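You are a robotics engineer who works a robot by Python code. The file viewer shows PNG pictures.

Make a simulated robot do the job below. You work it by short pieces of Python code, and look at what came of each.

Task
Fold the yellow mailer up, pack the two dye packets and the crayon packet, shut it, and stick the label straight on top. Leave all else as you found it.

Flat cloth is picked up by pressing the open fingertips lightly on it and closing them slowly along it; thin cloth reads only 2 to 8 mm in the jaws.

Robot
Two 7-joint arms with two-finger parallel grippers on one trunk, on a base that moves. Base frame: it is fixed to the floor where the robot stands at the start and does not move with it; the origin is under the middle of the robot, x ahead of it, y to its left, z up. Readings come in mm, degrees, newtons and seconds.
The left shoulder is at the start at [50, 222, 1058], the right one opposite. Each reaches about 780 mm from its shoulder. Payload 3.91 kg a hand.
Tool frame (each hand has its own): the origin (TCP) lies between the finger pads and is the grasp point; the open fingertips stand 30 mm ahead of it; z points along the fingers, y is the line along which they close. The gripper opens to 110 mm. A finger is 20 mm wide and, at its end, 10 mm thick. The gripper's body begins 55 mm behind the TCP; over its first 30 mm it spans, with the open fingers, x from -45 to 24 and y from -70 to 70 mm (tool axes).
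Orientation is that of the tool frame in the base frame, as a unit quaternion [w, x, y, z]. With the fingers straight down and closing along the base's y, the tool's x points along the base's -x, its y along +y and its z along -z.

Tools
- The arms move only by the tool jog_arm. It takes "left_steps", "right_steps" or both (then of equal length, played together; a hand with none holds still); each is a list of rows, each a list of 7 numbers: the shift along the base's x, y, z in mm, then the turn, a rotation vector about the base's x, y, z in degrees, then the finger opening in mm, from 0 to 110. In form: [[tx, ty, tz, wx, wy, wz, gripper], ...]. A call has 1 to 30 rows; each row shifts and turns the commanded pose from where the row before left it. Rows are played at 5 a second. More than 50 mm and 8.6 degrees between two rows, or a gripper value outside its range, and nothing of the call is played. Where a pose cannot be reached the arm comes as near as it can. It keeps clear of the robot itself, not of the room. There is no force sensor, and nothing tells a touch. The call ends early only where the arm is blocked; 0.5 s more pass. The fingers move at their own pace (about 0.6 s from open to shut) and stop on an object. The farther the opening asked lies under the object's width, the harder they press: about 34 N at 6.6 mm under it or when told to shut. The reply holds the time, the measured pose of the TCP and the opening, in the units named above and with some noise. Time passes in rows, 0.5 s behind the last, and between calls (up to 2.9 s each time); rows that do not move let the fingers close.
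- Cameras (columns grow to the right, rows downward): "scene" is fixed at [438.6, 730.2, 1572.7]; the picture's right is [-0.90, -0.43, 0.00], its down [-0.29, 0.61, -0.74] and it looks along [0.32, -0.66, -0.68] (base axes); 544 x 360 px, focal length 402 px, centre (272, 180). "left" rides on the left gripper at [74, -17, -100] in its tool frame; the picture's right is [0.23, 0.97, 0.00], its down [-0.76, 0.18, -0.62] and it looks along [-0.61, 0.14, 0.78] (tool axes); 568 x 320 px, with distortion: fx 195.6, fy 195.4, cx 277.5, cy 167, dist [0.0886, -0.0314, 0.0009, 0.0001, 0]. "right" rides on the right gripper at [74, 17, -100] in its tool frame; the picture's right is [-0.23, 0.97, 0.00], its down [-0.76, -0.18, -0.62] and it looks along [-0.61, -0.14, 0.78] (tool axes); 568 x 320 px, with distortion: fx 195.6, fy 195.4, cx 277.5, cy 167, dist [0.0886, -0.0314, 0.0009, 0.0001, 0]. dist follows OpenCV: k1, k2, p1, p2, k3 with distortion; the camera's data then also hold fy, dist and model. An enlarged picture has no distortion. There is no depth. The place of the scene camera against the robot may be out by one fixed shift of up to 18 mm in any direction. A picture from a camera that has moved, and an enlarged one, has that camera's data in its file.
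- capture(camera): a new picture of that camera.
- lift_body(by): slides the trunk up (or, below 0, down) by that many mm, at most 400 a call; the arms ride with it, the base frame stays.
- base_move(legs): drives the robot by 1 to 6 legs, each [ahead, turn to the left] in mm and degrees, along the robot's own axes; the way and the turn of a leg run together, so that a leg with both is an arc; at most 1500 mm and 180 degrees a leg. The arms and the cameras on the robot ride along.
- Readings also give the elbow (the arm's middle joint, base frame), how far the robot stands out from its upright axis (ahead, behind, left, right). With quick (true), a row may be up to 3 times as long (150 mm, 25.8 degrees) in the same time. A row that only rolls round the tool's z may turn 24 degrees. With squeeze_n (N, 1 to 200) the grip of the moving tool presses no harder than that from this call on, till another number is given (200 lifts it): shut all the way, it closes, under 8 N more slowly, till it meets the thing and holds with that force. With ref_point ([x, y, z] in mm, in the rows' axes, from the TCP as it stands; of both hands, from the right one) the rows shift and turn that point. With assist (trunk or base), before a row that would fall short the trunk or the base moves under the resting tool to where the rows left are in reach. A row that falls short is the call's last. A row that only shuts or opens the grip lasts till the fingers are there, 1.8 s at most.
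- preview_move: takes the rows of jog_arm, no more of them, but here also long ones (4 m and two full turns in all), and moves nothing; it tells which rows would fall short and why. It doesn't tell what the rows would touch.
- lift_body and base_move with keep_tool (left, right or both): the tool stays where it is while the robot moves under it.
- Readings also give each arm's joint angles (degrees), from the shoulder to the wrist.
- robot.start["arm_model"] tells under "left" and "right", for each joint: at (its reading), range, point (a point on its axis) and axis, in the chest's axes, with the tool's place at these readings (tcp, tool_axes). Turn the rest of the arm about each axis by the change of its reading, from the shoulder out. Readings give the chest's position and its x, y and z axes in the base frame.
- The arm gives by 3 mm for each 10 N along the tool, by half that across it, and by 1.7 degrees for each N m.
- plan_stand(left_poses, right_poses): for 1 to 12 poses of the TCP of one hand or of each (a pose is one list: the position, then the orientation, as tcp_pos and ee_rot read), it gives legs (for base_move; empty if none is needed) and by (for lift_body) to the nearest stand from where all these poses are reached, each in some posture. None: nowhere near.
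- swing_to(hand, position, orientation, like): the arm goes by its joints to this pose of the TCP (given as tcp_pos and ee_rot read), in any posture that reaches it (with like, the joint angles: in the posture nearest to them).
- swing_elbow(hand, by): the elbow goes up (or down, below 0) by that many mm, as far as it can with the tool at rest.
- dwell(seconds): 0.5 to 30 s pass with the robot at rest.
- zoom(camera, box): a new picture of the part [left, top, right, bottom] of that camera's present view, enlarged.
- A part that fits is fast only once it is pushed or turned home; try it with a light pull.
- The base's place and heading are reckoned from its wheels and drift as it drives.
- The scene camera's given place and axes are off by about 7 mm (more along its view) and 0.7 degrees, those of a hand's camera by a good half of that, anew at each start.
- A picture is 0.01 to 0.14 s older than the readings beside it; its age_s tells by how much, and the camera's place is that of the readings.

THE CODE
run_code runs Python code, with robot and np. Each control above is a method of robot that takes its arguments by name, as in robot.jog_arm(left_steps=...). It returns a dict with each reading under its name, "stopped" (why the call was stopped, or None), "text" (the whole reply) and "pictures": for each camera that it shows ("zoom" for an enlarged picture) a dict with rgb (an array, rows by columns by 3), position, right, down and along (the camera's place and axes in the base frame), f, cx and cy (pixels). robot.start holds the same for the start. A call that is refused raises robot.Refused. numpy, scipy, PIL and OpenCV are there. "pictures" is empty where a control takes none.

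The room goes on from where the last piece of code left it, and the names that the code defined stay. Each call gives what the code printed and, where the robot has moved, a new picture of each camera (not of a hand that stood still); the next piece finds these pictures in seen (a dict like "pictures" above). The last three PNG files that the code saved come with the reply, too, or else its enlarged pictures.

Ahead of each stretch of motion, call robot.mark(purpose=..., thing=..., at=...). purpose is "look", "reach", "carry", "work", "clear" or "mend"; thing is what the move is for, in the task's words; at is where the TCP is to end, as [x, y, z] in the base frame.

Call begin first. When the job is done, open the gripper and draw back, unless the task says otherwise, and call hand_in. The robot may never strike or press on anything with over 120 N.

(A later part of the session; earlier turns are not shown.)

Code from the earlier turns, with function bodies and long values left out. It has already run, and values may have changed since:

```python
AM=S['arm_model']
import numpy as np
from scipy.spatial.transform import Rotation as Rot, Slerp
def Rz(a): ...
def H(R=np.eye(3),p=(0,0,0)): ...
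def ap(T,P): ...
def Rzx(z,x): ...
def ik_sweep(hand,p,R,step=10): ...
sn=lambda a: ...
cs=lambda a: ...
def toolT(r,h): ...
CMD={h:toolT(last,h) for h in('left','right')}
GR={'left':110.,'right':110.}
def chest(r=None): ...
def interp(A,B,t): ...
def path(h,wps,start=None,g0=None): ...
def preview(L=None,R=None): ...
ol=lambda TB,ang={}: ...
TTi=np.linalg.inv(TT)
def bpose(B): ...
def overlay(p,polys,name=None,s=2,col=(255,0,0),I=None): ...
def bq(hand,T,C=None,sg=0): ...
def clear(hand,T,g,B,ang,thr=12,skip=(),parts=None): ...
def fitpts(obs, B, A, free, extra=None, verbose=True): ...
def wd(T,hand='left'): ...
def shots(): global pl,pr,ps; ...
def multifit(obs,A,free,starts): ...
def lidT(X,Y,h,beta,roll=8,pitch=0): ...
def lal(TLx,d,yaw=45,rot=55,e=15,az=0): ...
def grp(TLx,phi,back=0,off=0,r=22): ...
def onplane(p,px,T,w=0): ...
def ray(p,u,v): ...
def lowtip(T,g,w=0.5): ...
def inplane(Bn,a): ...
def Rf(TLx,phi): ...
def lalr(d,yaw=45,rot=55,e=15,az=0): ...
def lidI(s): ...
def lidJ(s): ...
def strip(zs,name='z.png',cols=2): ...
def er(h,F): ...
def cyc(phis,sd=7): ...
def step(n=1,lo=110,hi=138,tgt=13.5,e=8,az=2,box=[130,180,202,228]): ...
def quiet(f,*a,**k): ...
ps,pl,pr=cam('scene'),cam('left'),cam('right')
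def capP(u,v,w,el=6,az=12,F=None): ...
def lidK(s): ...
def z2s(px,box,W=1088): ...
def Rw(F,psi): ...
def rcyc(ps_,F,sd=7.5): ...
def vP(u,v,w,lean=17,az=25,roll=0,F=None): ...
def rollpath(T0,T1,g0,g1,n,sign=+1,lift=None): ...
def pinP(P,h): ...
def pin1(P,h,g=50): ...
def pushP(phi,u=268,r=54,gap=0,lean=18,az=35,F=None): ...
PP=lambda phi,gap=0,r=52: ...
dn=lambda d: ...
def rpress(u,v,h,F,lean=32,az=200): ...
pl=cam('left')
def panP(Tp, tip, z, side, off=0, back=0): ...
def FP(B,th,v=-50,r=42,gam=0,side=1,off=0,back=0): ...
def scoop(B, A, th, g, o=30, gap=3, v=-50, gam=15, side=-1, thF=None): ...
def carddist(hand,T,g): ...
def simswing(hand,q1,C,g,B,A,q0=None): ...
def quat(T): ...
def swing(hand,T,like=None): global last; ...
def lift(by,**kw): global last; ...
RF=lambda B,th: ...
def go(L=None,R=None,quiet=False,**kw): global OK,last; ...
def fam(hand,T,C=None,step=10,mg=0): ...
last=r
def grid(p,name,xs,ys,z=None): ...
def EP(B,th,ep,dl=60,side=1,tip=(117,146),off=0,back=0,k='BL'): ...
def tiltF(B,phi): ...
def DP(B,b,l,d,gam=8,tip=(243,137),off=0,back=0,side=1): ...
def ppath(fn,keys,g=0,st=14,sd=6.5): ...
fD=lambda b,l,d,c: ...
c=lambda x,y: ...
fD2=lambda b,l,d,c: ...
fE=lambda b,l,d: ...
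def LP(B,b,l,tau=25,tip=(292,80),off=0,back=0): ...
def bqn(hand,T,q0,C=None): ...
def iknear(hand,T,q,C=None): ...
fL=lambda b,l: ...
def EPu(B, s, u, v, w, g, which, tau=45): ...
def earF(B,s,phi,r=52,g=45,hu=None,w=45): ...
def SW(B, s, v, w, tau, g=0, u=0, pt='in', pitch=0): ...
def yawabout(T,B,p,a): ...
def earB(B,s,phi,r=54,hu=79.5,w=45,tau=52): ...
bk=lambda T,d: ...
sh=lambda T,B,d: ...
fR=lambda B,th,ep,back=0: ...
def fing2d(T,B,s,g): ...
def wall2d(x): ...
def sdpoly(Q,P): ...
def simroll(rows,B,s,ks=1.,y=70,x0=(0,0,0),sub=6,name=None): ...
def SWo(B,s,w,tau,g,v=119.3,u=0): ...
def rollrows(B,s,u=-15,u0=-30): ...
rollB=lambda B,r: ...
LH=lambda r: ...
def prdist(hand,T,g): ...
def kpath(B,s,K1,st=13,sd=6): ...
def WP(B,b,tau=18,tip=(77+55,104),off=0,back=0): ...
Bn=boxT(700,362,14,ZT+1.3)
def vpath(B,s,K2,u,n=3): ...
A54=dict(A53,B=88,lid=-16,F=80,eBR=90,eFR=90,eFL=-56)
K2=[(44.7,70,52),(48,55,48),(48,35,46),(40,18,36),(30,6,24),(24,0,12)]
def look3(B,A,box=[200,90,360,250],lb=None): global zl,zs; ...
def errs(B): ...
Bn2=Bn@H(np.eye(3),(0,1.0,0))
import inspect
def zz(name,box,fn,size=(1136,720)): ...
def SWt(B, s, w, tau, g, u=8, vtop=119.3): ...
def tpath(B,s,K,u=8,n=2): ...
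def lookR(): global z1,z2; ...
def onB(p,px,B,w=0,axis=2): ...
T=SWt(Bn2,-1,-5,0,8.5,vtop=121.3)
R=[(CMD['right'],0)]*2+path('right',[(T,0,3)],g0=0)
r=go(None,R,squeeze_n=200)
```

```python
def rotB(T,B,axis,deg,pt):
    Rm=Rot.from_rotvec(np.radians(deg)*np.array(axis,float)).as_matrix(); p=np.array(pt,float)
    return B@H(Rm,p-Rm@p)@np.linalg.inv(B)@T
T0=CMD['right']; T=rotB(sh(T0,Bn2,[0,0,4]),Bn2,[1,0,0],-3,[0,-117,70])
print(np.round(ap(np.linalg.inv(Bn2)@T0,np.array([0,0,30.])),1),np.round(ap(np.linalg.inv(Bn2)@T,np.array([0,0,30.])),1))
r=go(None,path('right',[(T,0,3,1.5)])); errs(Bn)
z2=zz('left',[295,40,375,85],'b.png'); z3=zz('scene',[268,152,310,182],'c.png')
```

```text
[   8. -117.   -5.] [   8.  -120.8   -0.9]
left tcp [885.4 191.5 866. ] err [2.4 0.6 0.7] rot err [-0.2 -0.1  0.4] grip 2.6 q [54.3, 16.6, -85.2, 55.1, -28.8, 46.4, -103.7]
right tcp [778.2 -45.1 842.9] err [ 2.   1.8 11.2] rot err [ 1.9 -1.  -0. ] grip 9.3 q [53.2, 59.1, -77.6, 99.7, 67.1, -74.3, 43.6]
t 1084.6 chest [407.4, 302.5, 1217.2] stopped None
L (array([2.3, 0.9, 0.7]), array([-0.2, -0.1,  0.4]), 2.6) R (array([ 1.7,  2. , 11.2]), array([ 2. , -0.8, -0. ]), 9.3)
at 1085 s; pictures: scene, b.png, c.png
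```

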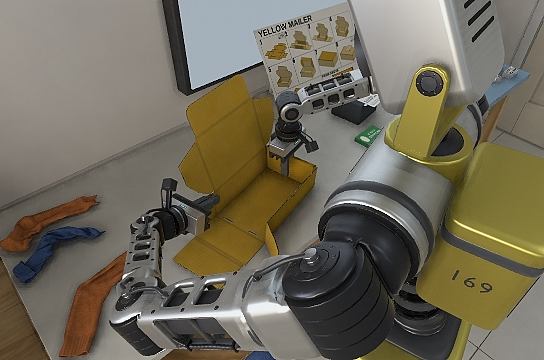

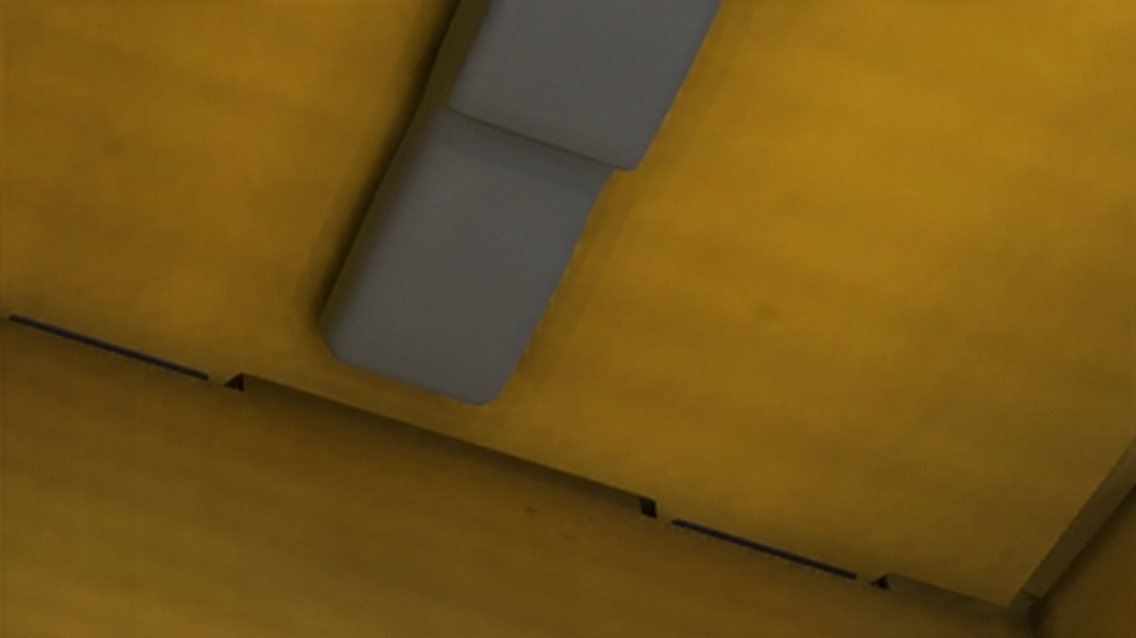

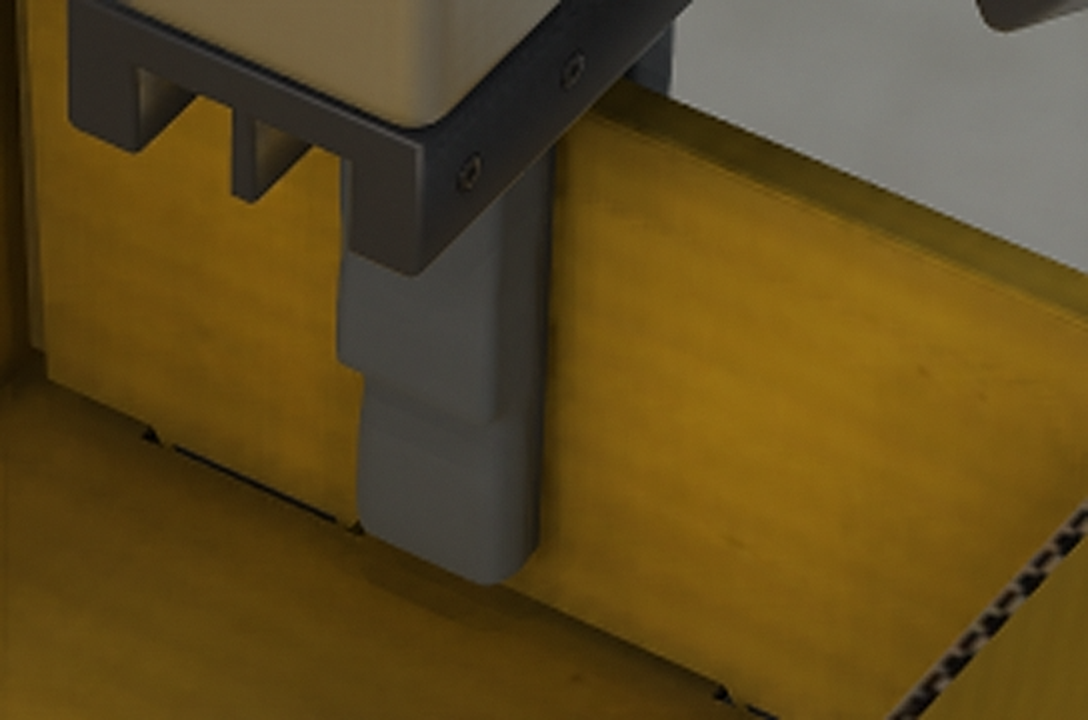

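```python
robot.mark(purpose='work',thing='yellow mailer: check that the right wall holds',at=[float(x) for x in SW(Bn2,-1,116.5,25,0,0,8,'mid')[:3,3]])
T1=SW(Bn2,-1,116.8,10.5,0,0,8,'mid'); T2=SW(Bn2,-1,116.8,26,0,0,8,'mid')
R=[(interp(CMD['right'],T1,0.5),0),(T1,0),(T1,24)]+path('right',[(T2,26,8)],start=T1,g0=24)
r=go(None,R); errs(Bn)
z2=zz('left',[295,40,375,85],'b.png'); z3=zz('scene',[268,152,310,182],'c.png'); z1=zz('scene',[240,120,345,200],'a.png')
```

```text
left tcp [885.7 191.1 866. ] err [2.7 0.2 0.7] rot err [-0.1  0.1  0.1] grip 2.6 q [54.3, 16.8, -85.2, 55.3, -28.7, 46.4, -103.6]
right tcp [777.2 -45.  859. ] err [ 0.6 -0.5  0.4] rot err [ 0.1 -0.5 -0.1] grip 26.0 q [54.1, 60.7, -76.3, 101.9, 69.2, -76.0, 43.4]
t 1086.5 chest [408.4, 302.3, 1217.3] stopped None
L (array([2.7, 0.6, 0.7]), array([-0.2,  0.1,  0.1]), 2.6) R (array([ 0.7, -0.4,  0.4]), array([ 0.1, -0.4, -0.1]), 26.0)
at 1086 s; pictures: scene, right, b.png, c.png, a.png
```

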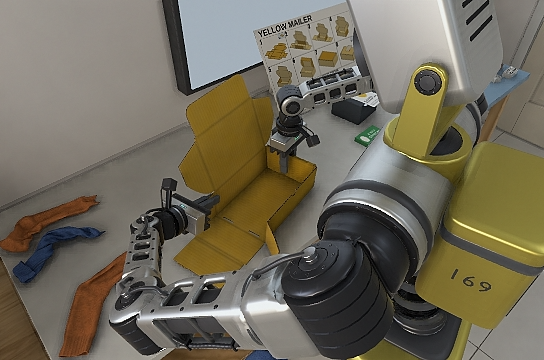

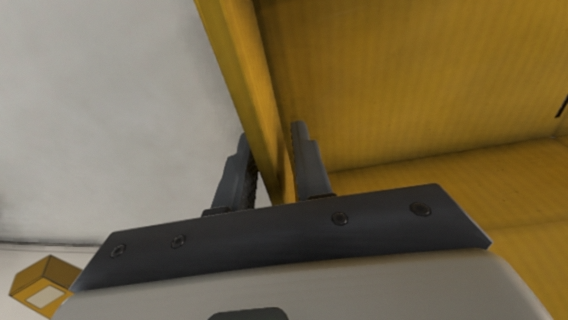

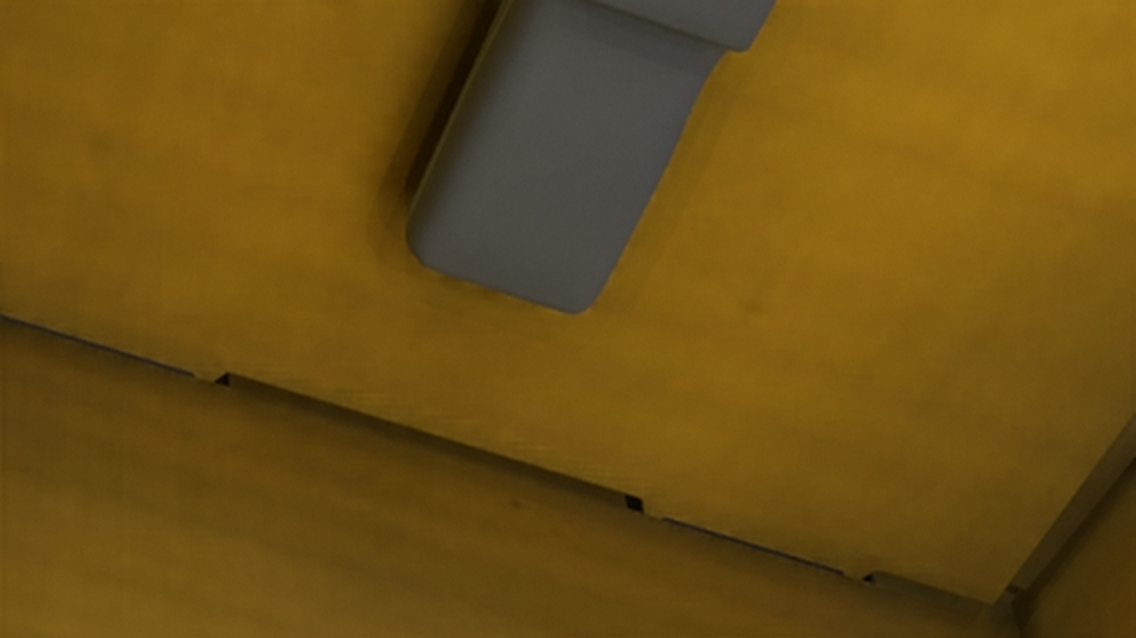

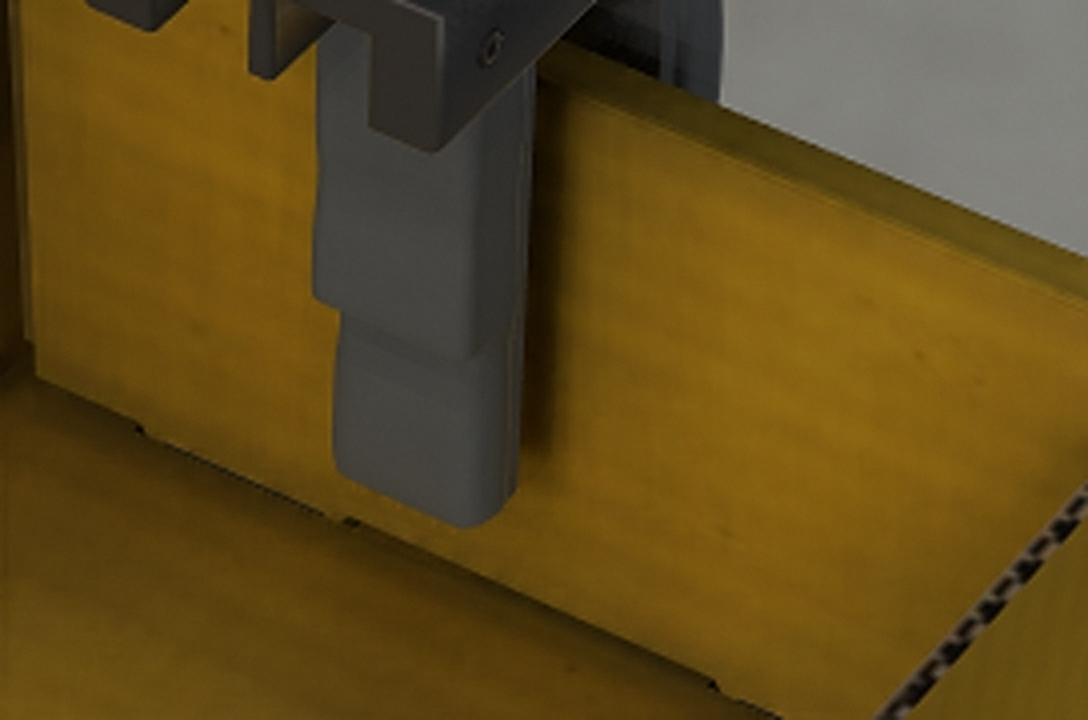

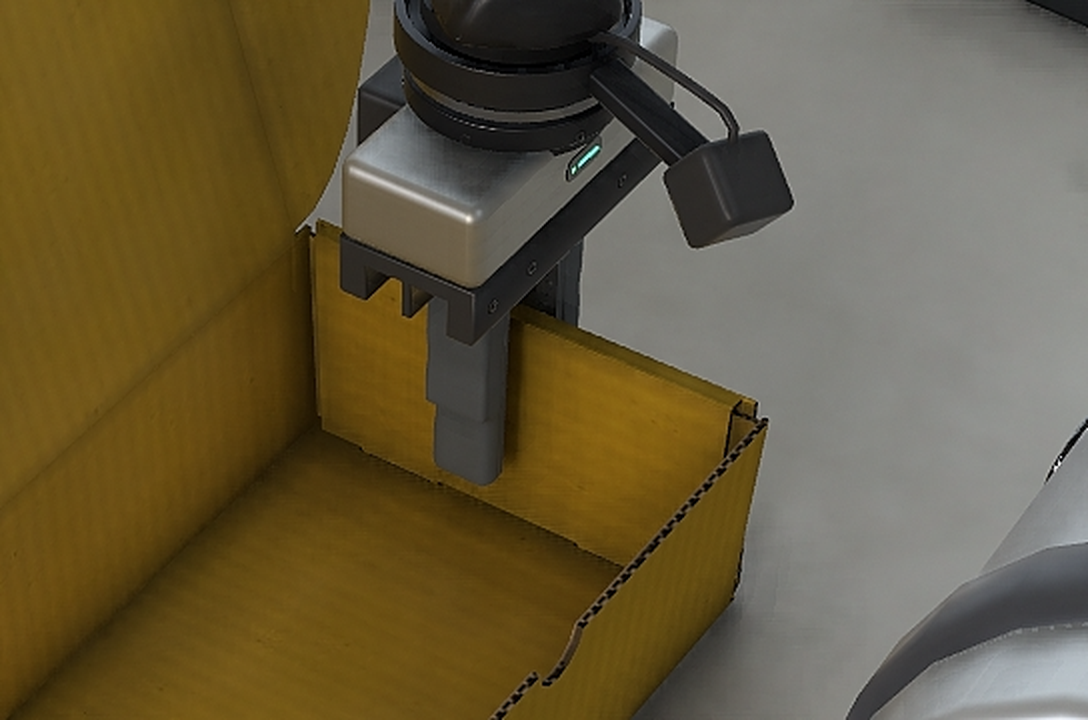

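```python
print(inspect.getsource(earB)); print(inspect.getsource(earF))
Bn=Bn2@H(np.eye(3),[0,-0.3,0]); A56=dict(A54,F=88,oR=90,iR=180)
print('B',np.round(bpose(Bn),1) if True else '')
for ph in (-30,0,45,90,138): 
    T=earB(Bn,1,ph); print('earB',ph,np.round(ap(np.linalg.inv(Bn),T[:3,3])),bq('left',T),bqn('left',T,last['left_joint angles']))
for ph in (-70,-56,0,45,90,145): 
    T=earF(Bn,1,ph); print('earF',ph,np.round(ap(np.linalg.inv(Bn),T[:3,3])),bq('left',T),bqn('left',T,last['left_joint angles']))
K1=[(250,27,44,0,0),(206,69,60,10,8),(179,93,66,32,8),(151,106,70,48,8),(124,110,70,52,8),(107,108,70,52,8),(98,103,70,52,8)]
for k in [(292,20,28,0,0)]+K1[::2]: 
    T=SW(Bn,1,*k); print('SW',k,bq('left',T,sg=1),bq('left',T,sg=-1),round(wd(T)))
for k in K2: 
    T=SWo(Bn,1,*k,u=8); print('V',k,bq('left',T,sg=1),bq('left',T,sg=-1),round(wd(T)))
print(AM['left']['range'])
```

```text
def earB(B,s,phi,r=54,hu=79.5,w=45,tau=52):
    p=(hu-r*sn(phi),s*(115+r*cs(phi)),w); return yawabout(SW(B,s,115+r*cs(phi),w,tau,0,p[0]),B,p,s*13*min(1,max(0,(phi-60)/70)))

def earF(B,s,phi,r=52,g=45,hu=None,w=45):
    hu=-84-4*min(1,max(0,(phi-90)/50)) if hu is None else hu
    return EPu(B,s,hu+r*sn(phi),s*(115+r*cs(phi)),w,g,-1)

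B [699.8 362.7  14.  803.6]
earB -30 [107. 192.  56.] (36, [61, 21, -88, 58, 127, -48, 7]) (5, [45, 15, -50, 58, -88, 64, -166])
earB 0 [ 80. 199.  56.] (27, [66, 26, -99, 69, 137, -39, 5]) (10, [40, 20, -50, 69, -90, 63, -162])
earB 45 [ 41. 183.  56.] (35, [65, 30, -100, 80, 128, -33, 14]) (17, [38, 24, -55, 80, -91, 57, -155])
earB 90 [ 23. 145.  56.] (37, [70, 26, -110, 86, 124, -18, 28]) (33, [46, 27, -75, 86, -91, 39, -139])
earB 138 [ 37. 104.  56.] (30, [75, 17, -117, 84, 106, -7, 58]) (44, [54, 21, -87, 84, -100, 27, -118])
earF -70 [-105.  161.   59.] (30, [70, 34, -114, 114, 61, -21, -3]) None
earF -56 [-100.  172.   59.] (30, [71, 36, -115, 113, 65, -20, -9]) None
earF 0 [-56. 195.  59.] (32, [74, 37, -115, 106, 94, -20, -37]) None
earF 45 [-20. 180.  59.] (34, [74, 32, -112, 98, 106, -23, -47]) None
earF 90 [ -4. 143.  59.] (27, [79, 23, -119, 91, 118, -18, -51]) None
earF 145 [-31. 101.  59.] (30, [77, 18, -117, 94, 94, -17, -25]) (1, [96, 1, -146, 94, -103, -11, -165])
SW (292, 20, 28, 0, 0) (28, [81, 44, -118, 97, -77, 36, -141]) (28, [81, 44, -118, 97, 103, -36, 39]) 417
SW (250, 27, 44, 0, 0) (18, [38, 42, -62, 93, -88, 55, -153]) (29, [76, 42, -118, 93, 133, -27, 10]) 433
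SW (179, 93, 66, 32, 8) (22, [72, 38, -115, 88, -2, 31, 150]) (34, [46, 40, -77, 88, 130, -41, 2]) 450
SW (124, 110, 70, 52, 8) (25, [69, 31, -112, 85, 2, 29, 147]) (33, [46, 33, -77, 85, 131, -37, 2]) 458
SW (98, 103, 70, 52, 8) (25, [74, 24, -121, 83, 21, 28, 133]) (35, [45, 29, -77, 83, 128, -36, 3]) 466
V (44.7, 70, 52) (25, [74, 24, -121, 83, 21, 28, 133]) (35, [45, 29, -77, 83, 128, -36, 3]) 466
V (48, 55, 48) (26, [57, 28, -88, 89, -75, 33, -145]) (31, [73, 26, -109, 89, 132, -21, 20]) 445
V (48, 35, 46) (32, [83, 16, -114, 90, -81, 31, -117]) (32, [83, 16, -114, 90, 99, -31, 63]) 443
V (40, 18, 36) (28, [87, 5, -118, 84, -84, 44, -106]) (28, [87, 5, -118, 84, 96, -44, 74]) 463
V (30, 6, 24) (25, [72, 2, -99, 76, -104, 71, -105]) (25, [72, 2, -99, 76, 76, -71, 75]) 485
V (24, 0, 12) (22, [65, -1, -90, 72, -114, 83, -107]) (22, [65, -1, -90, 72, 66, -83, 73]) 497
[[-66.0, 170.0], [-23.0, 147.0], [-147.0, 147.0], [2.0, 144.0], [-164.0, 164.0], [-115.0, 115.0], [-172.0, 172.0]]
at 1086 s; pictures: none, as the robot has not moved
```

```python
for k in [(292,20,28,0,0),K1[1],K1[3],K1[6]]:
    print(k); Tl=np.linalg.inv(chest())@SW(Bn,1,*k)
    for m,q,e in ik_sweep('left',Tl[:3,3],Tl[:3,:3],10):
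        if q[5]>0 and m>2: print('  ',int(m),q.round().astype(int).tolist(),ap(TTi@chest(),e).round())
for k in [(48,55,48),(40,18,36)]:
    print(k); Tl=np.linalg.inv(chest())@SWo(Bn,1,*k,u=8)
    for m,q,e in ik_sweep('left',Tl[:3,3],Tl[:3,:3],10):
        if q[5]>0 and m>2: print('  ',int(m),q.round().astype(int).tolist(),ap(TTi@chest(),e).round())
Tl=np.linalg.inv(chest())@SWt(Bn,1,11,-8,41); print('deep')
for m,q,e in ik_sweep('left',Tl[:3,3],Tl[:3,:3],10):
    if q[5]>0 and m>2: print('  ',int(m),q.round().astype(int).tolist(),ap(TTi@chest(),e).round())
```

```text
(292, 20, 28, 0, 0)
   7 [13, 7, -7, 97, -142, 104, -165] [327. 717. 935.]
   13 [15, 14, -14, 97, -135, 99, -159] [322. 751. 943.]
   18 [17, 21, -21, 97, -128, 93, -154] [321. 785. 956.]
   22 [20, 28, -30, 97, -121, 87, -150] [323. 816. 974.]
   26 [25, 34, -39, 97, -115, 80, -146] [328. 844. 996.]
   28 [32, 40, -50, 97, -109, 73, -143] [ 337.  868. 1022.]
   31 [40, 44, -62, 97, -104, 66, -141] [ 348.  887. 1050.]
   32 [50, 46, -75, 97, -98, 58, -139] [ 362.  901. 1080.]
   33 [60, 47, -90, 97, -92, 51, -138] [ 378.  908. 1112.]
   33 [71, 46, -105, 97, -85, 43, -139] [ 396.  910. 1143.]
   28 [81, 44, -118, 97, -77, 36, -141] [ 415.  906. 1173.]
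   16 [89, 40, -130, 97, -67, 28, -145] [ 435.  895. 1202.]
   6 [96, 34, -141, 97, -52, 22, -154] [ 454.  879. 1227.]
(206, 69, 60, 10, 8)
   4 [13, 7, -8, 89, -112, 90, -168] [327. 713. 934.]
   6 [14, 13, -15, 89, -105, 84, -165] [323. 746. 941.]
   8 [17, 20, -23, 89, -99, 77, -164] [322. 777. 953.]
   8 [20, 26, -32, 89, -92, 70, -163] [325. 806. 969.]
   8 [25, 32, -41, 89, -85, 63, -163] [332. 832. 988.]
   7 [31, 36, -52, 89, -77, 56, -165] [ 341.  855. 1011.]
   4 [38, 40, -63, 89, -68, 49, -167] [ 354.  873. 1036.]
   13 [74, 40, -116, 89, -13, 30, 159] [ 424.  892. 1144.]
   18 [81, 36, -128, 89, 7, 30, 144] [ 444.  883. 1169.]
   8 [87, 32, -139, 89, 26, 32, 131] [ 463.  869. 1192.]
(151, 106, 70, 48, 8)
   2 [13, 3, -10, 86, -106, 85, -170] [332. 694. 933.]
   3 [15, 9, -18, 86, -99, 78, -168] [330. 725. 938.]
   4 [17, 16, -26, 86, -92, 71, -167] [331. 756. 947.]
   4 [21, 21, -34, 86, -85, 64, -168] [336. 785. 961.]
   3 [25, 27, -44, 86, -77, 58, -169] [344. 811. 978.]
   2 [54, 37, -89, 86, -32, 35, 169] [ 402.  872. 1072.]
   14 [62, 37, -102, 86, -15, 32, 158] [ 420.  875. 1098.]
   27 [70, 35, -114, 86, 3, 32, 145] [ 439.  872. 1124.]
   21 [77, 31, -125, 86, 21, 33, 132] [ 458.  864. 1148.]
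   11 [83, 27, -135, 86, 37, 36, 121] [ 477.  850. 1170.]
   2 [88, 22, -145, 86, 51, 41, 114] [ 494.  831. 1190.]
(98, 103, 70, 52, 8)
   2 [14, -3, -14, 83, -111, 81, -169] [343. 665. 934.]
   4 [16, 3, -21, 83, -104, 74, -167] [343. 696. 937.]
   6 [18, 9, -29, 83, -97, 68, -166] [347. 726. 943.]
   6 [22, 15, -38, 83, -90, 61, -165] [354. 755. 954.]
   6 [27, 20, -47, 83, -82, 54, -166] [364. 780. 969.]
   4 [32, 24, -56, 83, -74, 48, -168] [376. 802. 987.]
   9 [60, 29, -100, 83, -19, 28, 162] [ 442.  845. 1081.]
   24 [67, 27, -111, 83, 1, 27, 148] [ 460.  843. 1107.]
   25 [74, 24, -121, 83, 21, 28, 133] [ 478.  835. 1131.]
   16 [80, 21, -131, 83, 39, 31, 122] [ 494.  822. 1154.]
   6 [84, 16, -140, 83, 53, 36, 113] [ 510.  804. 1175.]
(48, 55, 48)
   8 [14, -13, -10, 89, -136, 92, -163] [356. 617. 942.]
   13 [15, -6, -17, 89, -129, 87, -158] [356. 650. 939.]
   17 [18, 0, -24, 89, -123, 81, -154] [358. 684. 941.]
   21 [21, 7, -31, 89, -116, 75, -150] [364. 716. 947.]
   24 [25, 12, -39, 89, -110, 68, -148] [372. 746. 959.]
   26 [30, 17, -47, 89, -104, 61, -145] [382. 773. 975.]
   28 [36, 21, -57, 89, -98, 54, -144] [395. 797. 995.]
   29 [42, 25, -66, 89, -91, 47, -143] [ 409.  816. 1018.]
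   28 [50, 27, -77, 89, -84, 40, -143] [ 424.  830. 1044.]
   26 [57, 28, -88, 89, -75, 33, -145] [ 441.  839. 1072.]
   21 [65, 28, -99, 89, -64, 26, -150] [ 457.  842. 1101.]
   11 [73, 26, -109, 89, -48, 21, -160] [ 474.  839. 1130.]
   16 [86, 19, -129, 89, 9, 15, 155] [ 504.  816. 1184.]
   9 [91, 14, -137, 89, 37, 18, 133] [ 517.  797. 1208.]
   3 [13, -20, -3, 89, -143, 97, -168] [359. 585. 950.]
(40, 18, 36)
   8 [28, -9, -37, 84, -155, 100, -137] [416. 642. 970.]
   16 [33, -4, -44, 84, -147, 97, -131] [428. 670. 977.]
   22 [38, 0, -51, 84, -139, 93, -126] [441. 696. 990.]
   26 [43, 4, -59, 84, -132, 88, -121] [ 454.  719. 1007.]
   29 [49, 7, -67, 84, -125, 83, -117] [ 468.  738. 1028.]
   31 [55, 9, -75, 84, -118, 77, -113] [ 482.  752. 1052.]
   33 [62, 10, -84, 84, -112, 71, -110] [ 496.  762. 1079.]
   33 [68, 10, -93, 84, -105, 64, -108] [ 508.  766. 1108.]
   32 [75, 9, -101, 84, -99, 58, -106] [ 519.  765. 1137.]
   30 [81, 8, -110, 84, -92, 51, -105] [ 529.  759. 1167.]
   28 [87, 5, -118, 84, -84, 44, -106] [ 536.  748. 1195.]
   21 [93, 2, -126, 84, -75, 38, -107] [ 541.  732. 1222.]
   13 [98, -3, -133, 84, -65, 31, -112] [ 544.  712. 1246.]
   6 [102, -7, -141, 84, -51, 25, -119] [ 545.  689. 1267.]
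deep
   8 [43, -14, -58, 62, -156, 104, -125] [ 469.  627. 1017.]
   11 [47, -12, -65, 62, -146, 101, -120] [ 482.  642. 1029.]
   12 [52, -10, -73, 62, -137, 98, -116] [ 495.  654. 1045.]
   14 [57, -9, -81, 62, -128, 94, -112] [ 507.  663. 1063.]
   14 [62, -8, -89, 62, -120, 90, -109] [ 518.  668. 1083.]
   14 [67, -9, -96, 62, -111, 85, -107] [ 527.  670. 1104.]
   13 [72, -10, -104, 62, -103, 80, -105] [ 536.  668. 1126.]
   11 [77, -11, -112, 62, -95, 75, -105] [ 542.  662. 1148.]
   9 [82, -13, -120, 62, -86, 70, -104] [ 546.  653. 1169.]
   6 [86, -16, -127, 62, -77, 64, -105] [ 548.  641. 1189.]
   3 [90, -20, -134, 62, -68, 59, -107] [ 548.  625. 1207.]
at 1086 s; pictures: none, as the robot has not moved
```

```python
def EU(B,u,v,w,g,yy,tau=18,yaw=0):
    # left hand from the left, camera up; the upper tip corner at tool offset yy (+ = rear) is at (u,v,w)
    z=np.array([0,-cs(tau),-sn(tau)]); R=Rz(yaw)@Rzx(z,np.array([0,-sn(tau),cs(tau)])); k=np.sign(R[0,1])
    return B@H(R,np.array([u,v,w],float)-R@np.array([9,k*yy,30.]))
ss=lambda x:min(1,max(0,x))
def eB(B,phi,r=55,g=28,w=55,off=1.3,tau=22):
    return EU(B,79-r*sn(phi)+off*cs(phi),115+r*cs(phi)+off*sn(phi),w,g,g/2+1+8*ss((phi-80)/25),tau)
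def eF(B,phi,r=55,w=55,off=1.3,tau=24,hu=-79):
    # closed fingers; contact on the ear's outer face
    yy=9-18*ss((phi-80)/25)
    return EU(B,hu+r*sn(phi)-off*cs(phi),115+r*cs(phi)+off*sn(phi),w,0,yy,tau)
Bi=np.linalg.inv(Bn)
print(np.round(Bi@toolT(last,'left'),2))
q=last['left_joint angles']
for ph in (0,30,60,90,115,140):
    T=eB(Bn,ph); A=dict(A56,eBL=ph); print('B',ph,clear('left',T,28,Bn,A,15),bqn('left',T,q))
for ph in (-56,-30,0,30,60,90,115,145):
    T=eF(Bn,ph,r=55); A=dict(A56,eBL=75,eFL=ph); print('F',ph,clear('left',T,0,Bn,A,15),bqn('left',T,q))
shots()
```

```text
[[  0.   -1.   -0.   81.9]
 [ -0.3  -0.   -0.9 132.4]
 [  0.9   0.   -0.3  63.4]
 [  0.    0.    0.    1. ]]
B 0 [('f-', 'eBL', 0)] (51, [56, 29, -89, 65, -28, 45, -106])
B 30 [('f-', 'eBL', 0)] (54, [54, 32, -89, 74, -31, 40, -104])
B 60 [('f+', 'eBL', 12), ('f-', 'eBL', 1)] (55, [52, 32, -89, 79, -34, 35, -100])
B 90 [('f+', 'eBL', 15), ('f-', 'eBL', 1)] (52, [51, 30, -89, 81, -39, 32, -97])
B 115 [('f-', 'eBL', 1)] (49, [51, 26, -88, 80, -41, 30, -94])
B 140 [('f-', 'eBL', 0), ('body', 'dL', 1)] (44, [52, 22, -88, 74, -42, 31, -93])
F -56 [('f+', 'eFL', 0), ('f-', 'eFL', 0)] (32, [-6, 24, -31, 111, -103, 61, -71])
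F -30 [('f+', 'eFL', 1), ('f-', 'eFL', 0)] (34, [-6, 20, -24, 109, -102, 68, -74])
F 0 [('f+', 'eFL', 10), ('f-', 'eFL', 0)] (39, [-1, 20, -24, 104, -100, 69, -75])
F 30 [('f+', 'eFL', 9), ('f-', 'eFL', 0)] (45, [6, 22, -30, 99, -96, 65, -74])
F 60 [('f+', 'eFL', 5), ('f-', 'eFL', 0)] (49, [20, 29, -48, 94, -85, 51, -73])
F 90 [('f+', 'eFL', 1), ('f-', 'eFL', 1)] (54, [40, 32, -75, 90, -65, 34, -78])
F 115 [('f+', 'eFL', 0), ('f-', 'eFL', 5), ('f-', 'eBL', 13)] (51, [50, 29, -89, 87, -51, 26, -84])
F 145 [('f+', 'eFL', 0), ('f-', 'eFL', 8)] (49, [48, 27, -89, 89, -59, 23, -77])
at 1086 s; pictures: s.png, l.png, r.png
```

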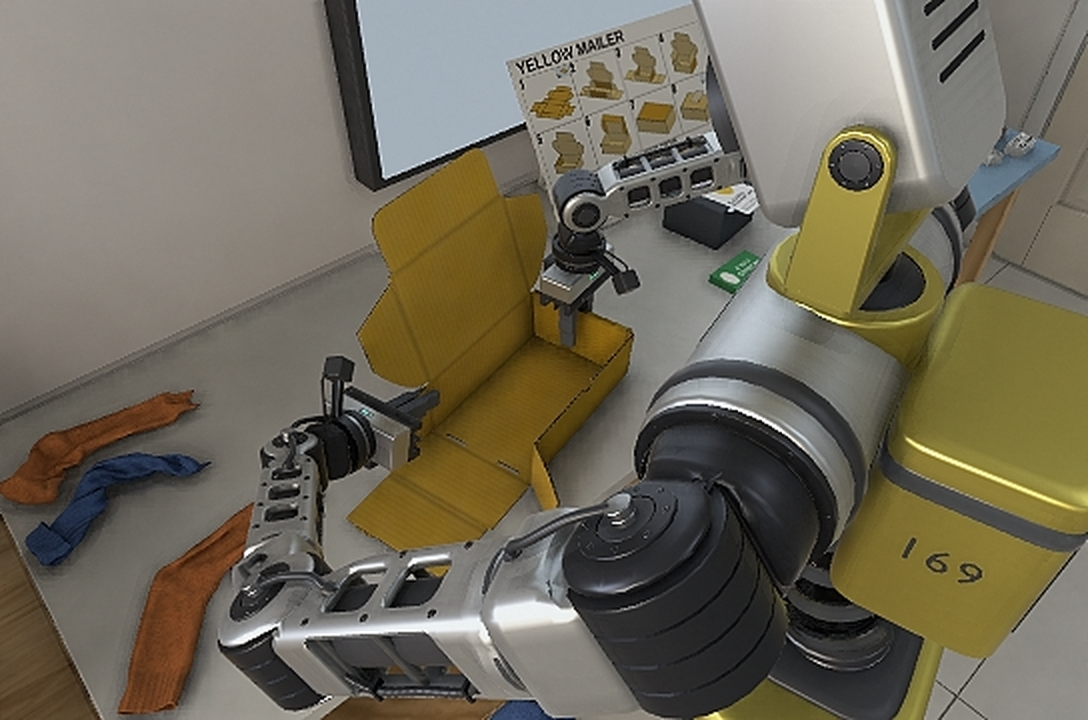

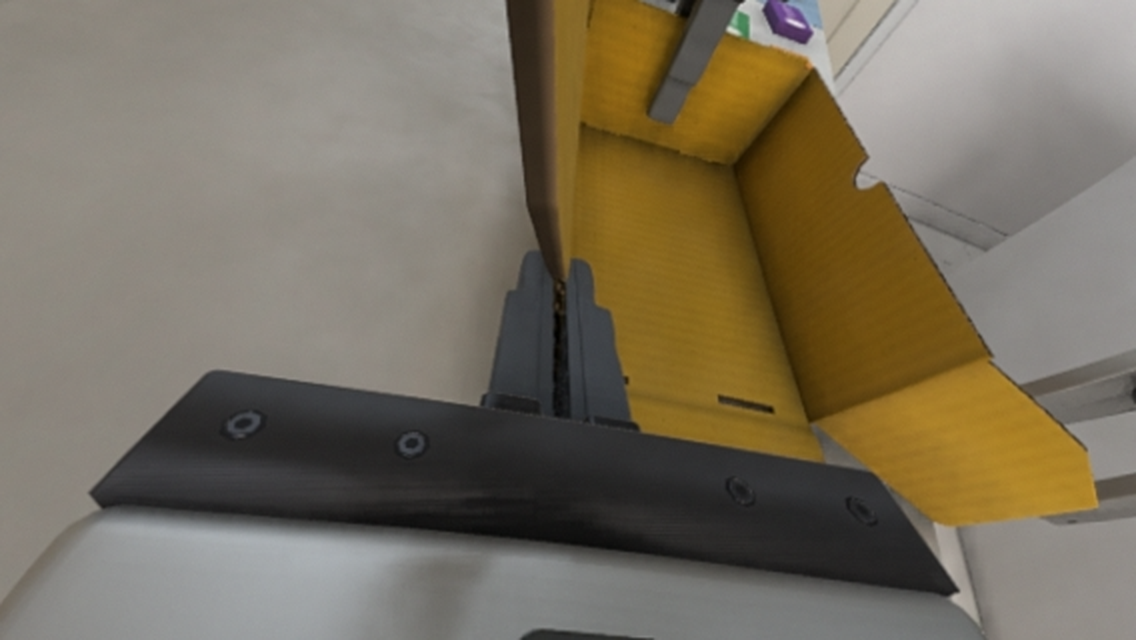

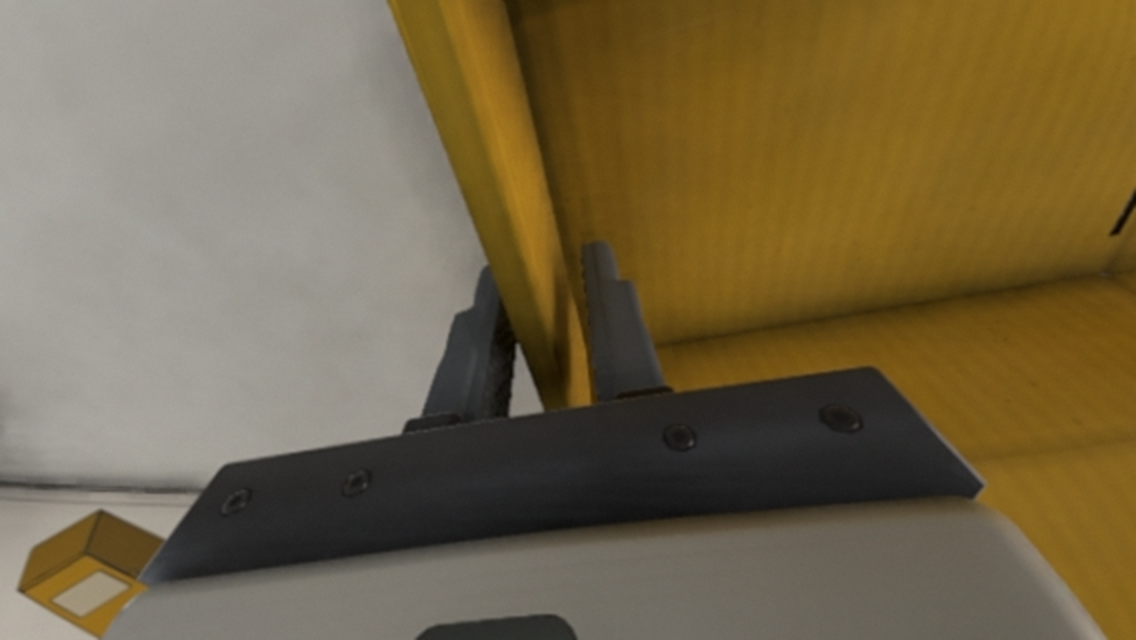

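```python
def eB(B,phi,r=55,g=28,w=55,off=1.3,tau=22):
    return EU(B,79-r*sn(phi)+off*cs(phi),115+r*cs(phi)+off*sn(phi),w,g,g/2+1+8*ss((phi-80)/25),tau,yaw=14*ss((phi-70)/65))
def eF(B,phi,r=55,w=52,off=1.3,tau=28,hu=-79):
    if phi<0: return EU(B,hu+72*sn(phi)-off,115+72*cs(phi)-17,w,0,10,tau)
    return EU(B,hu+r*sn(phi)-off*cs(phi),115+r*cs(phi)+off*sn(phi),w,0,9-18*ss((phi-80)/25),tau)
for ph in (90,115,130,146):
    T=eB(Bn,ph); A=dict(A56,eBL=ph); print('B',ph,clear('left',T,28,Bn,A,15),bqn('left',T,q))
for ph in (-56,-30,-1,0,90,148):
    T=eF(Bn,ph,r=55); A=dict(A56,eBL=75,eFL=ph); print('F',ph,clear('left',T,0,Bn,A,15),bqn('left',T,q))
TL0=CMD['left']
L1=[(TL0,20)]+path('left',[(sh(eB(Bn,0),Bn,[9,0,0]),28,25),(eB(Bn,0),28,10)],start=TL0,g0=20)+ppath(lambda p:eB(Bn,p),[(0,),(146,)],28,st=16)
L2=ppath(lambda p:eB(Bn,p),[(146,),(70,)],28,st=22)
for T,g in L1[:6]: print(np.round(ap(Bi,T[:3,3])),clear('left',T,g,Bn,A56,12))
Ta=sh(eF(Bn,-56),Bn,[-14,0,0]); Tb=sh(Ta,Bn,[5,48,8]); Tc=sh(eB(Bn,70),Bn,[-10,45,8])
L3=path('left',[(Tc,20,35),(Tb,0,40),(Ta,0,22)],start=L2[-1][0],g0=28)
L4=path('left',[(eF(Bn,-56),0,14)],start=Ta,g0=0)+ppath(lambda p:eF(Bn,p),[(-56,),(148,)],0,st=16)
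preview(L1+L2+L3+L4); print(len(L1),len(L2),len(L3),len(L4))
A=dict(A56,eBL=75)
for T,g in L3: print(np.round(ap(Bi,T[:3,3])),clear('left',T,g,Bn,A,15))
```

```text
B 90 [('f+', 'eBL', 14), ('f-', 'eBL', 1)] (53, [50, 31, -89, 85, -40, 25, -94])
B 115 [('f-', 'eBL', 1)] (51, [49, 28, -89, 87, -50, 16, -83])
B 130 [('f-', 'eBL', 0)] (49, [48, 26, -89, 87, -59, 12, -73])
B 146 [('f-', 'eBL', 0), ('body', 'dL', 11)] (46, [48, 24, -89, 84, -61, 11, -71])
F -56 [('f+', 'eFL', 11), ('f-', 'eFL', 1)] (28, [8, 38, -54, 115, -103, 42, -58])
F -30 [('f+', 'eFL', 11), ('f-', 'eFL', 1)] (31, [-2, 29, -34, 112, -103, 59, -66])
F -1 [('f+', 'eFL', 11), ('f-', 'eFL', 1)] (37, [1, 24, -28, 107, -102, 66, -69])
F 0 [('f+', 'eFL', 10), ('f-', 'eFL', 0)] (37, [1, 24, -29, 106, -102, 66, -69])
F 90 [('f+', 'eFL', 1), ('f-', 'eFL', 1)] (52, [36, 30, -69, 91, -80, 39, -67])
F 148 [('f+', 'eFL', 0), ('f-', 'eFL', 9)] (49, [49, 26, -89, 91, -73, 24, -62])
[ 79. 132.  63.] [('f+', 'B', 10), ('f+', 'eBL', 10), ('f-', 'B', 10), ('f-', 'eBL', 7), ('body', 'eBL', 4), ('cam', 'dL', 9)]
[ 78. 155.  61.] [('f-', 'eBL', 6)]
[ 76. 178.  60.] [('f-', 'eBL', 6)]
[ 74. 201.  58.] [('f-', 'eBL', 6)]
[ 65. 201.  58.] [('f-', 'eBL', 0)]
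[ 51. 200.  58.] [('f-', 'eBL', 6)]
preview 44 rows: every row is in reach
15 4 10 15
[  8. 189.  62.] []
[  3. 211.  66.] []
[-30. 212.  66.] []
[-62. 214.  66.] []
[-94. 215.  66.] []
[-127.  216.   66.] []
[-159.  217.   66.] []
[-161.  201.   63.] []
[-162.  185.   61.] [('f-', 'eFL', 13)]
[-164.  169.   58.] [('f-', 'eFL', 13)]
at 1086 s; pictures: scene
```

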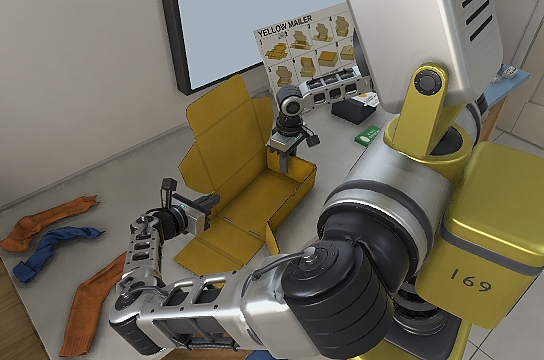

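```python
robot.mark(purpose='work',thing='yellow mailer: fold the left back ear in',at=[float(x) for x in L2[-1][0][:3,3]])
TRh=SW(Bn,-1,116.3,26,0,0,8,'mid'); TRp=sh(TRh,Bn,[0,0,-2])
R=[(TRh,0),(TRp,0)]
r=go([(TL0,GR['left'])]*2+L1,R); errs(Bn)
shots(); z1=zz('scene',[170,130,330,270],'s.png')
```

```text
left tcp [815.2 163.3 859.7] err [-1.1  0.1 -0.8] rot err [-0.1  0.1  0.1] grip 28.2 q [53.9, 23.6, -96.5, 84.9, -34.7, 7.0, -91.2]
right tcp [777.3 -44.7 859.8] err [ 0.7 -0.4  3.2] rot err [ 0.1 -0.5 -0.1] grip 8.7 q [54.1, 60.7, -76.2, 101.8, 69.2, -75.9, 43.2]
t 1090.7 chest [408.3, 302.4, 1217.2] stopped None
L (array([-1.1, -0.1, -0.8]), array([-0.1,  0.1,  0.1]), 28.2) R (array([ 0.8, -0.3,  3.2]), array([ 0.1, -0.4, -0.1]), 8.7)
at 1091 s; pictures: scene, right, left, l.png, r.png, s.png
```

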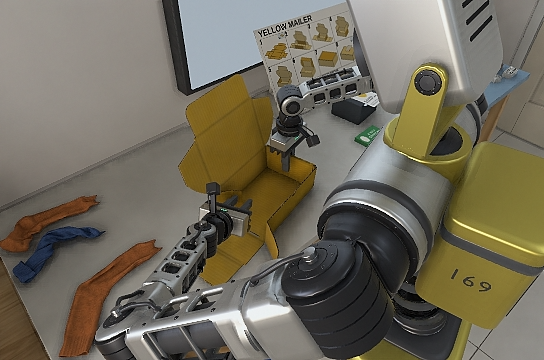

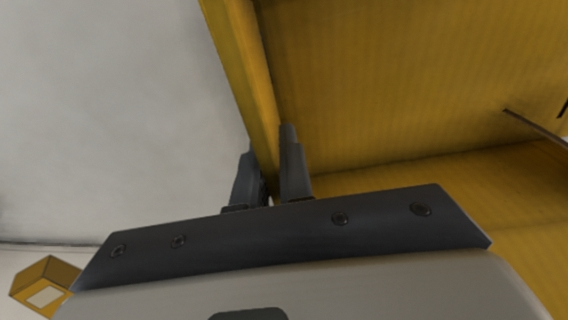

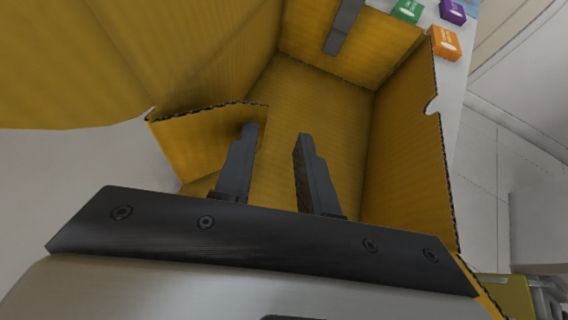

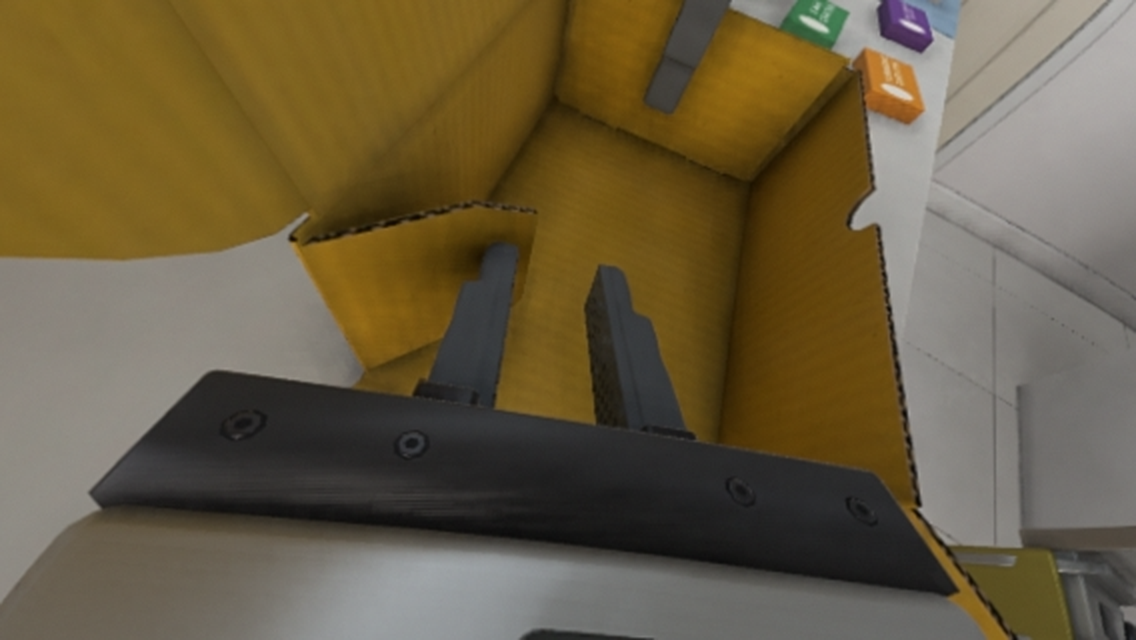

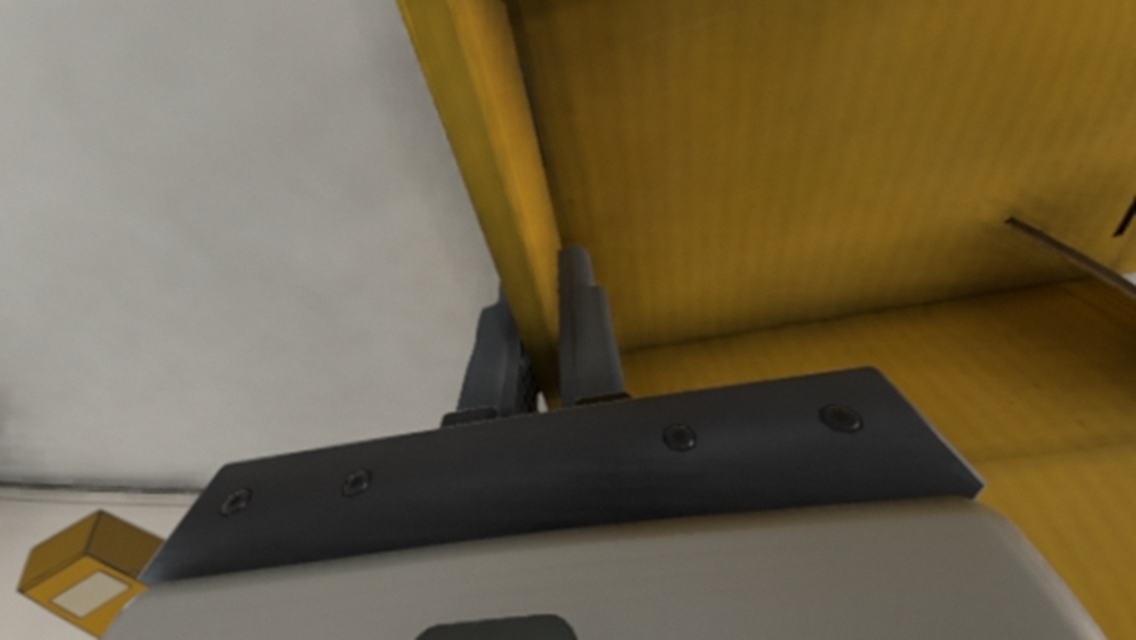

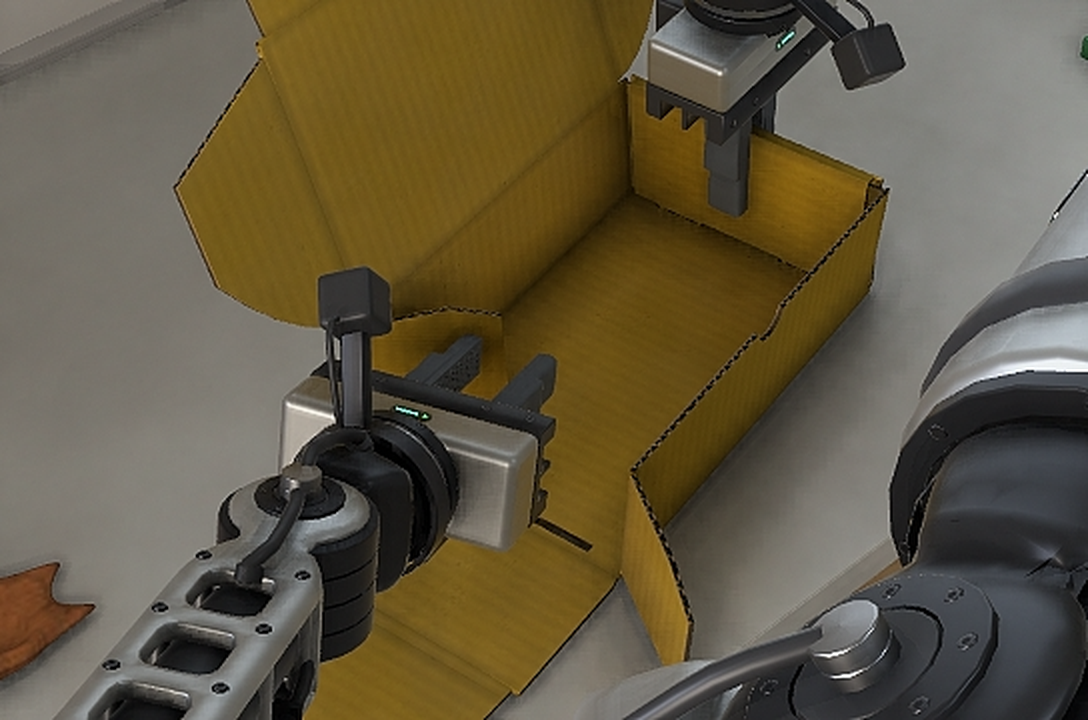

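```python
E=115+72.5
obs=[(pl,(298,243),'eBL',(77+75.5,115)),(pl,(478,203),'eBL',(77+72,E-24)),(pl,(536,210),'eBL',(77+60,E)),(pl,(365,370),'eBL',(80,115)),(pr,(1008,219),'eBL',(83,E)),(pl,(915,506),'F',(-154.5,115)),(pl,(860,70),'F',(-154.5,-115)),(pl,(556,100),'base',(77,-110)),(pl,(750,181),'base',(-76,-110))]
A57,Bx=fitpts(obs,Bn,dict(A56,eBL=140),['eBL','B','F','du','dv'])
overlay(pl,ol(Bn,A57),'l.png')
```

```text
{'eBL': 144.3, 'B': 88.7, 'F': 87.7, 'du': -0.2, 'dv': 0.7} res [-2.  2.  0. -1.  1. -0. -1. -1. -1. -2.  1. -0. -0. -5. -4. -1.  5.  5.]
at 1091 s; pictures: l.png
```

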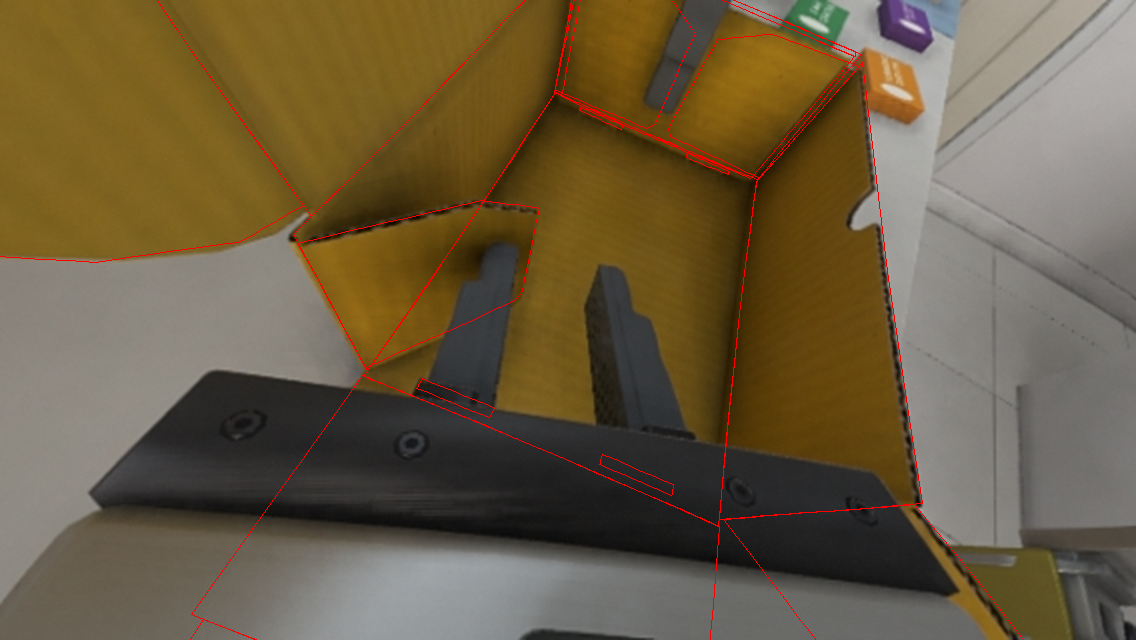

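```python
L2b=[(eB(Bn,152),28)]+ppath(lambda p:eB(Bn,p),[(152,),(70,)],28,st=20)
r=go(L2b,None,quiet=True)
robot.mark(purpose='reach',thing='yellow mailer: left front ear',at=[float(x) for x in Ta[:3,3]])
r=go(L3[:7]); errs(Bn)
shots(); z1=zz('scene',[170,130,330,270],'s.png'); overlay(pl,ol(Bn,dict(A57,eBL=78)),'l.png')
```

```text
left tcp [659.5 308.9 867.3] err [-0.1 -0.7 -1.5] rot err [-0.  -0.   0.3] grip 0.1 q [58.2, 52.8, -113.8, 119.8, -46.8, 6.9, -93.2]
right tcp [777.4 -44.5 859.8] err [ 0.8 -0.2  3.2] rot err [-0.  -0.5 -0.2] grip 8.7 q [54.2, 60.7, -76.2, 101.9, 69.2, -76.1, 43.3]
t 1094.5 chest [409.1, 302.2, 1215.1] stopped None
L (array([ 0. , -0.7, -1.5]), array([-0. , -0. ,  0.3]), 0.1) R (array([ 0.8, -0.1,  3.2]), array([ 0. , -0.5, -0.2]), 8.7)
at 1095 s; pictures: scene, left, r.png, s.png, l.png
```

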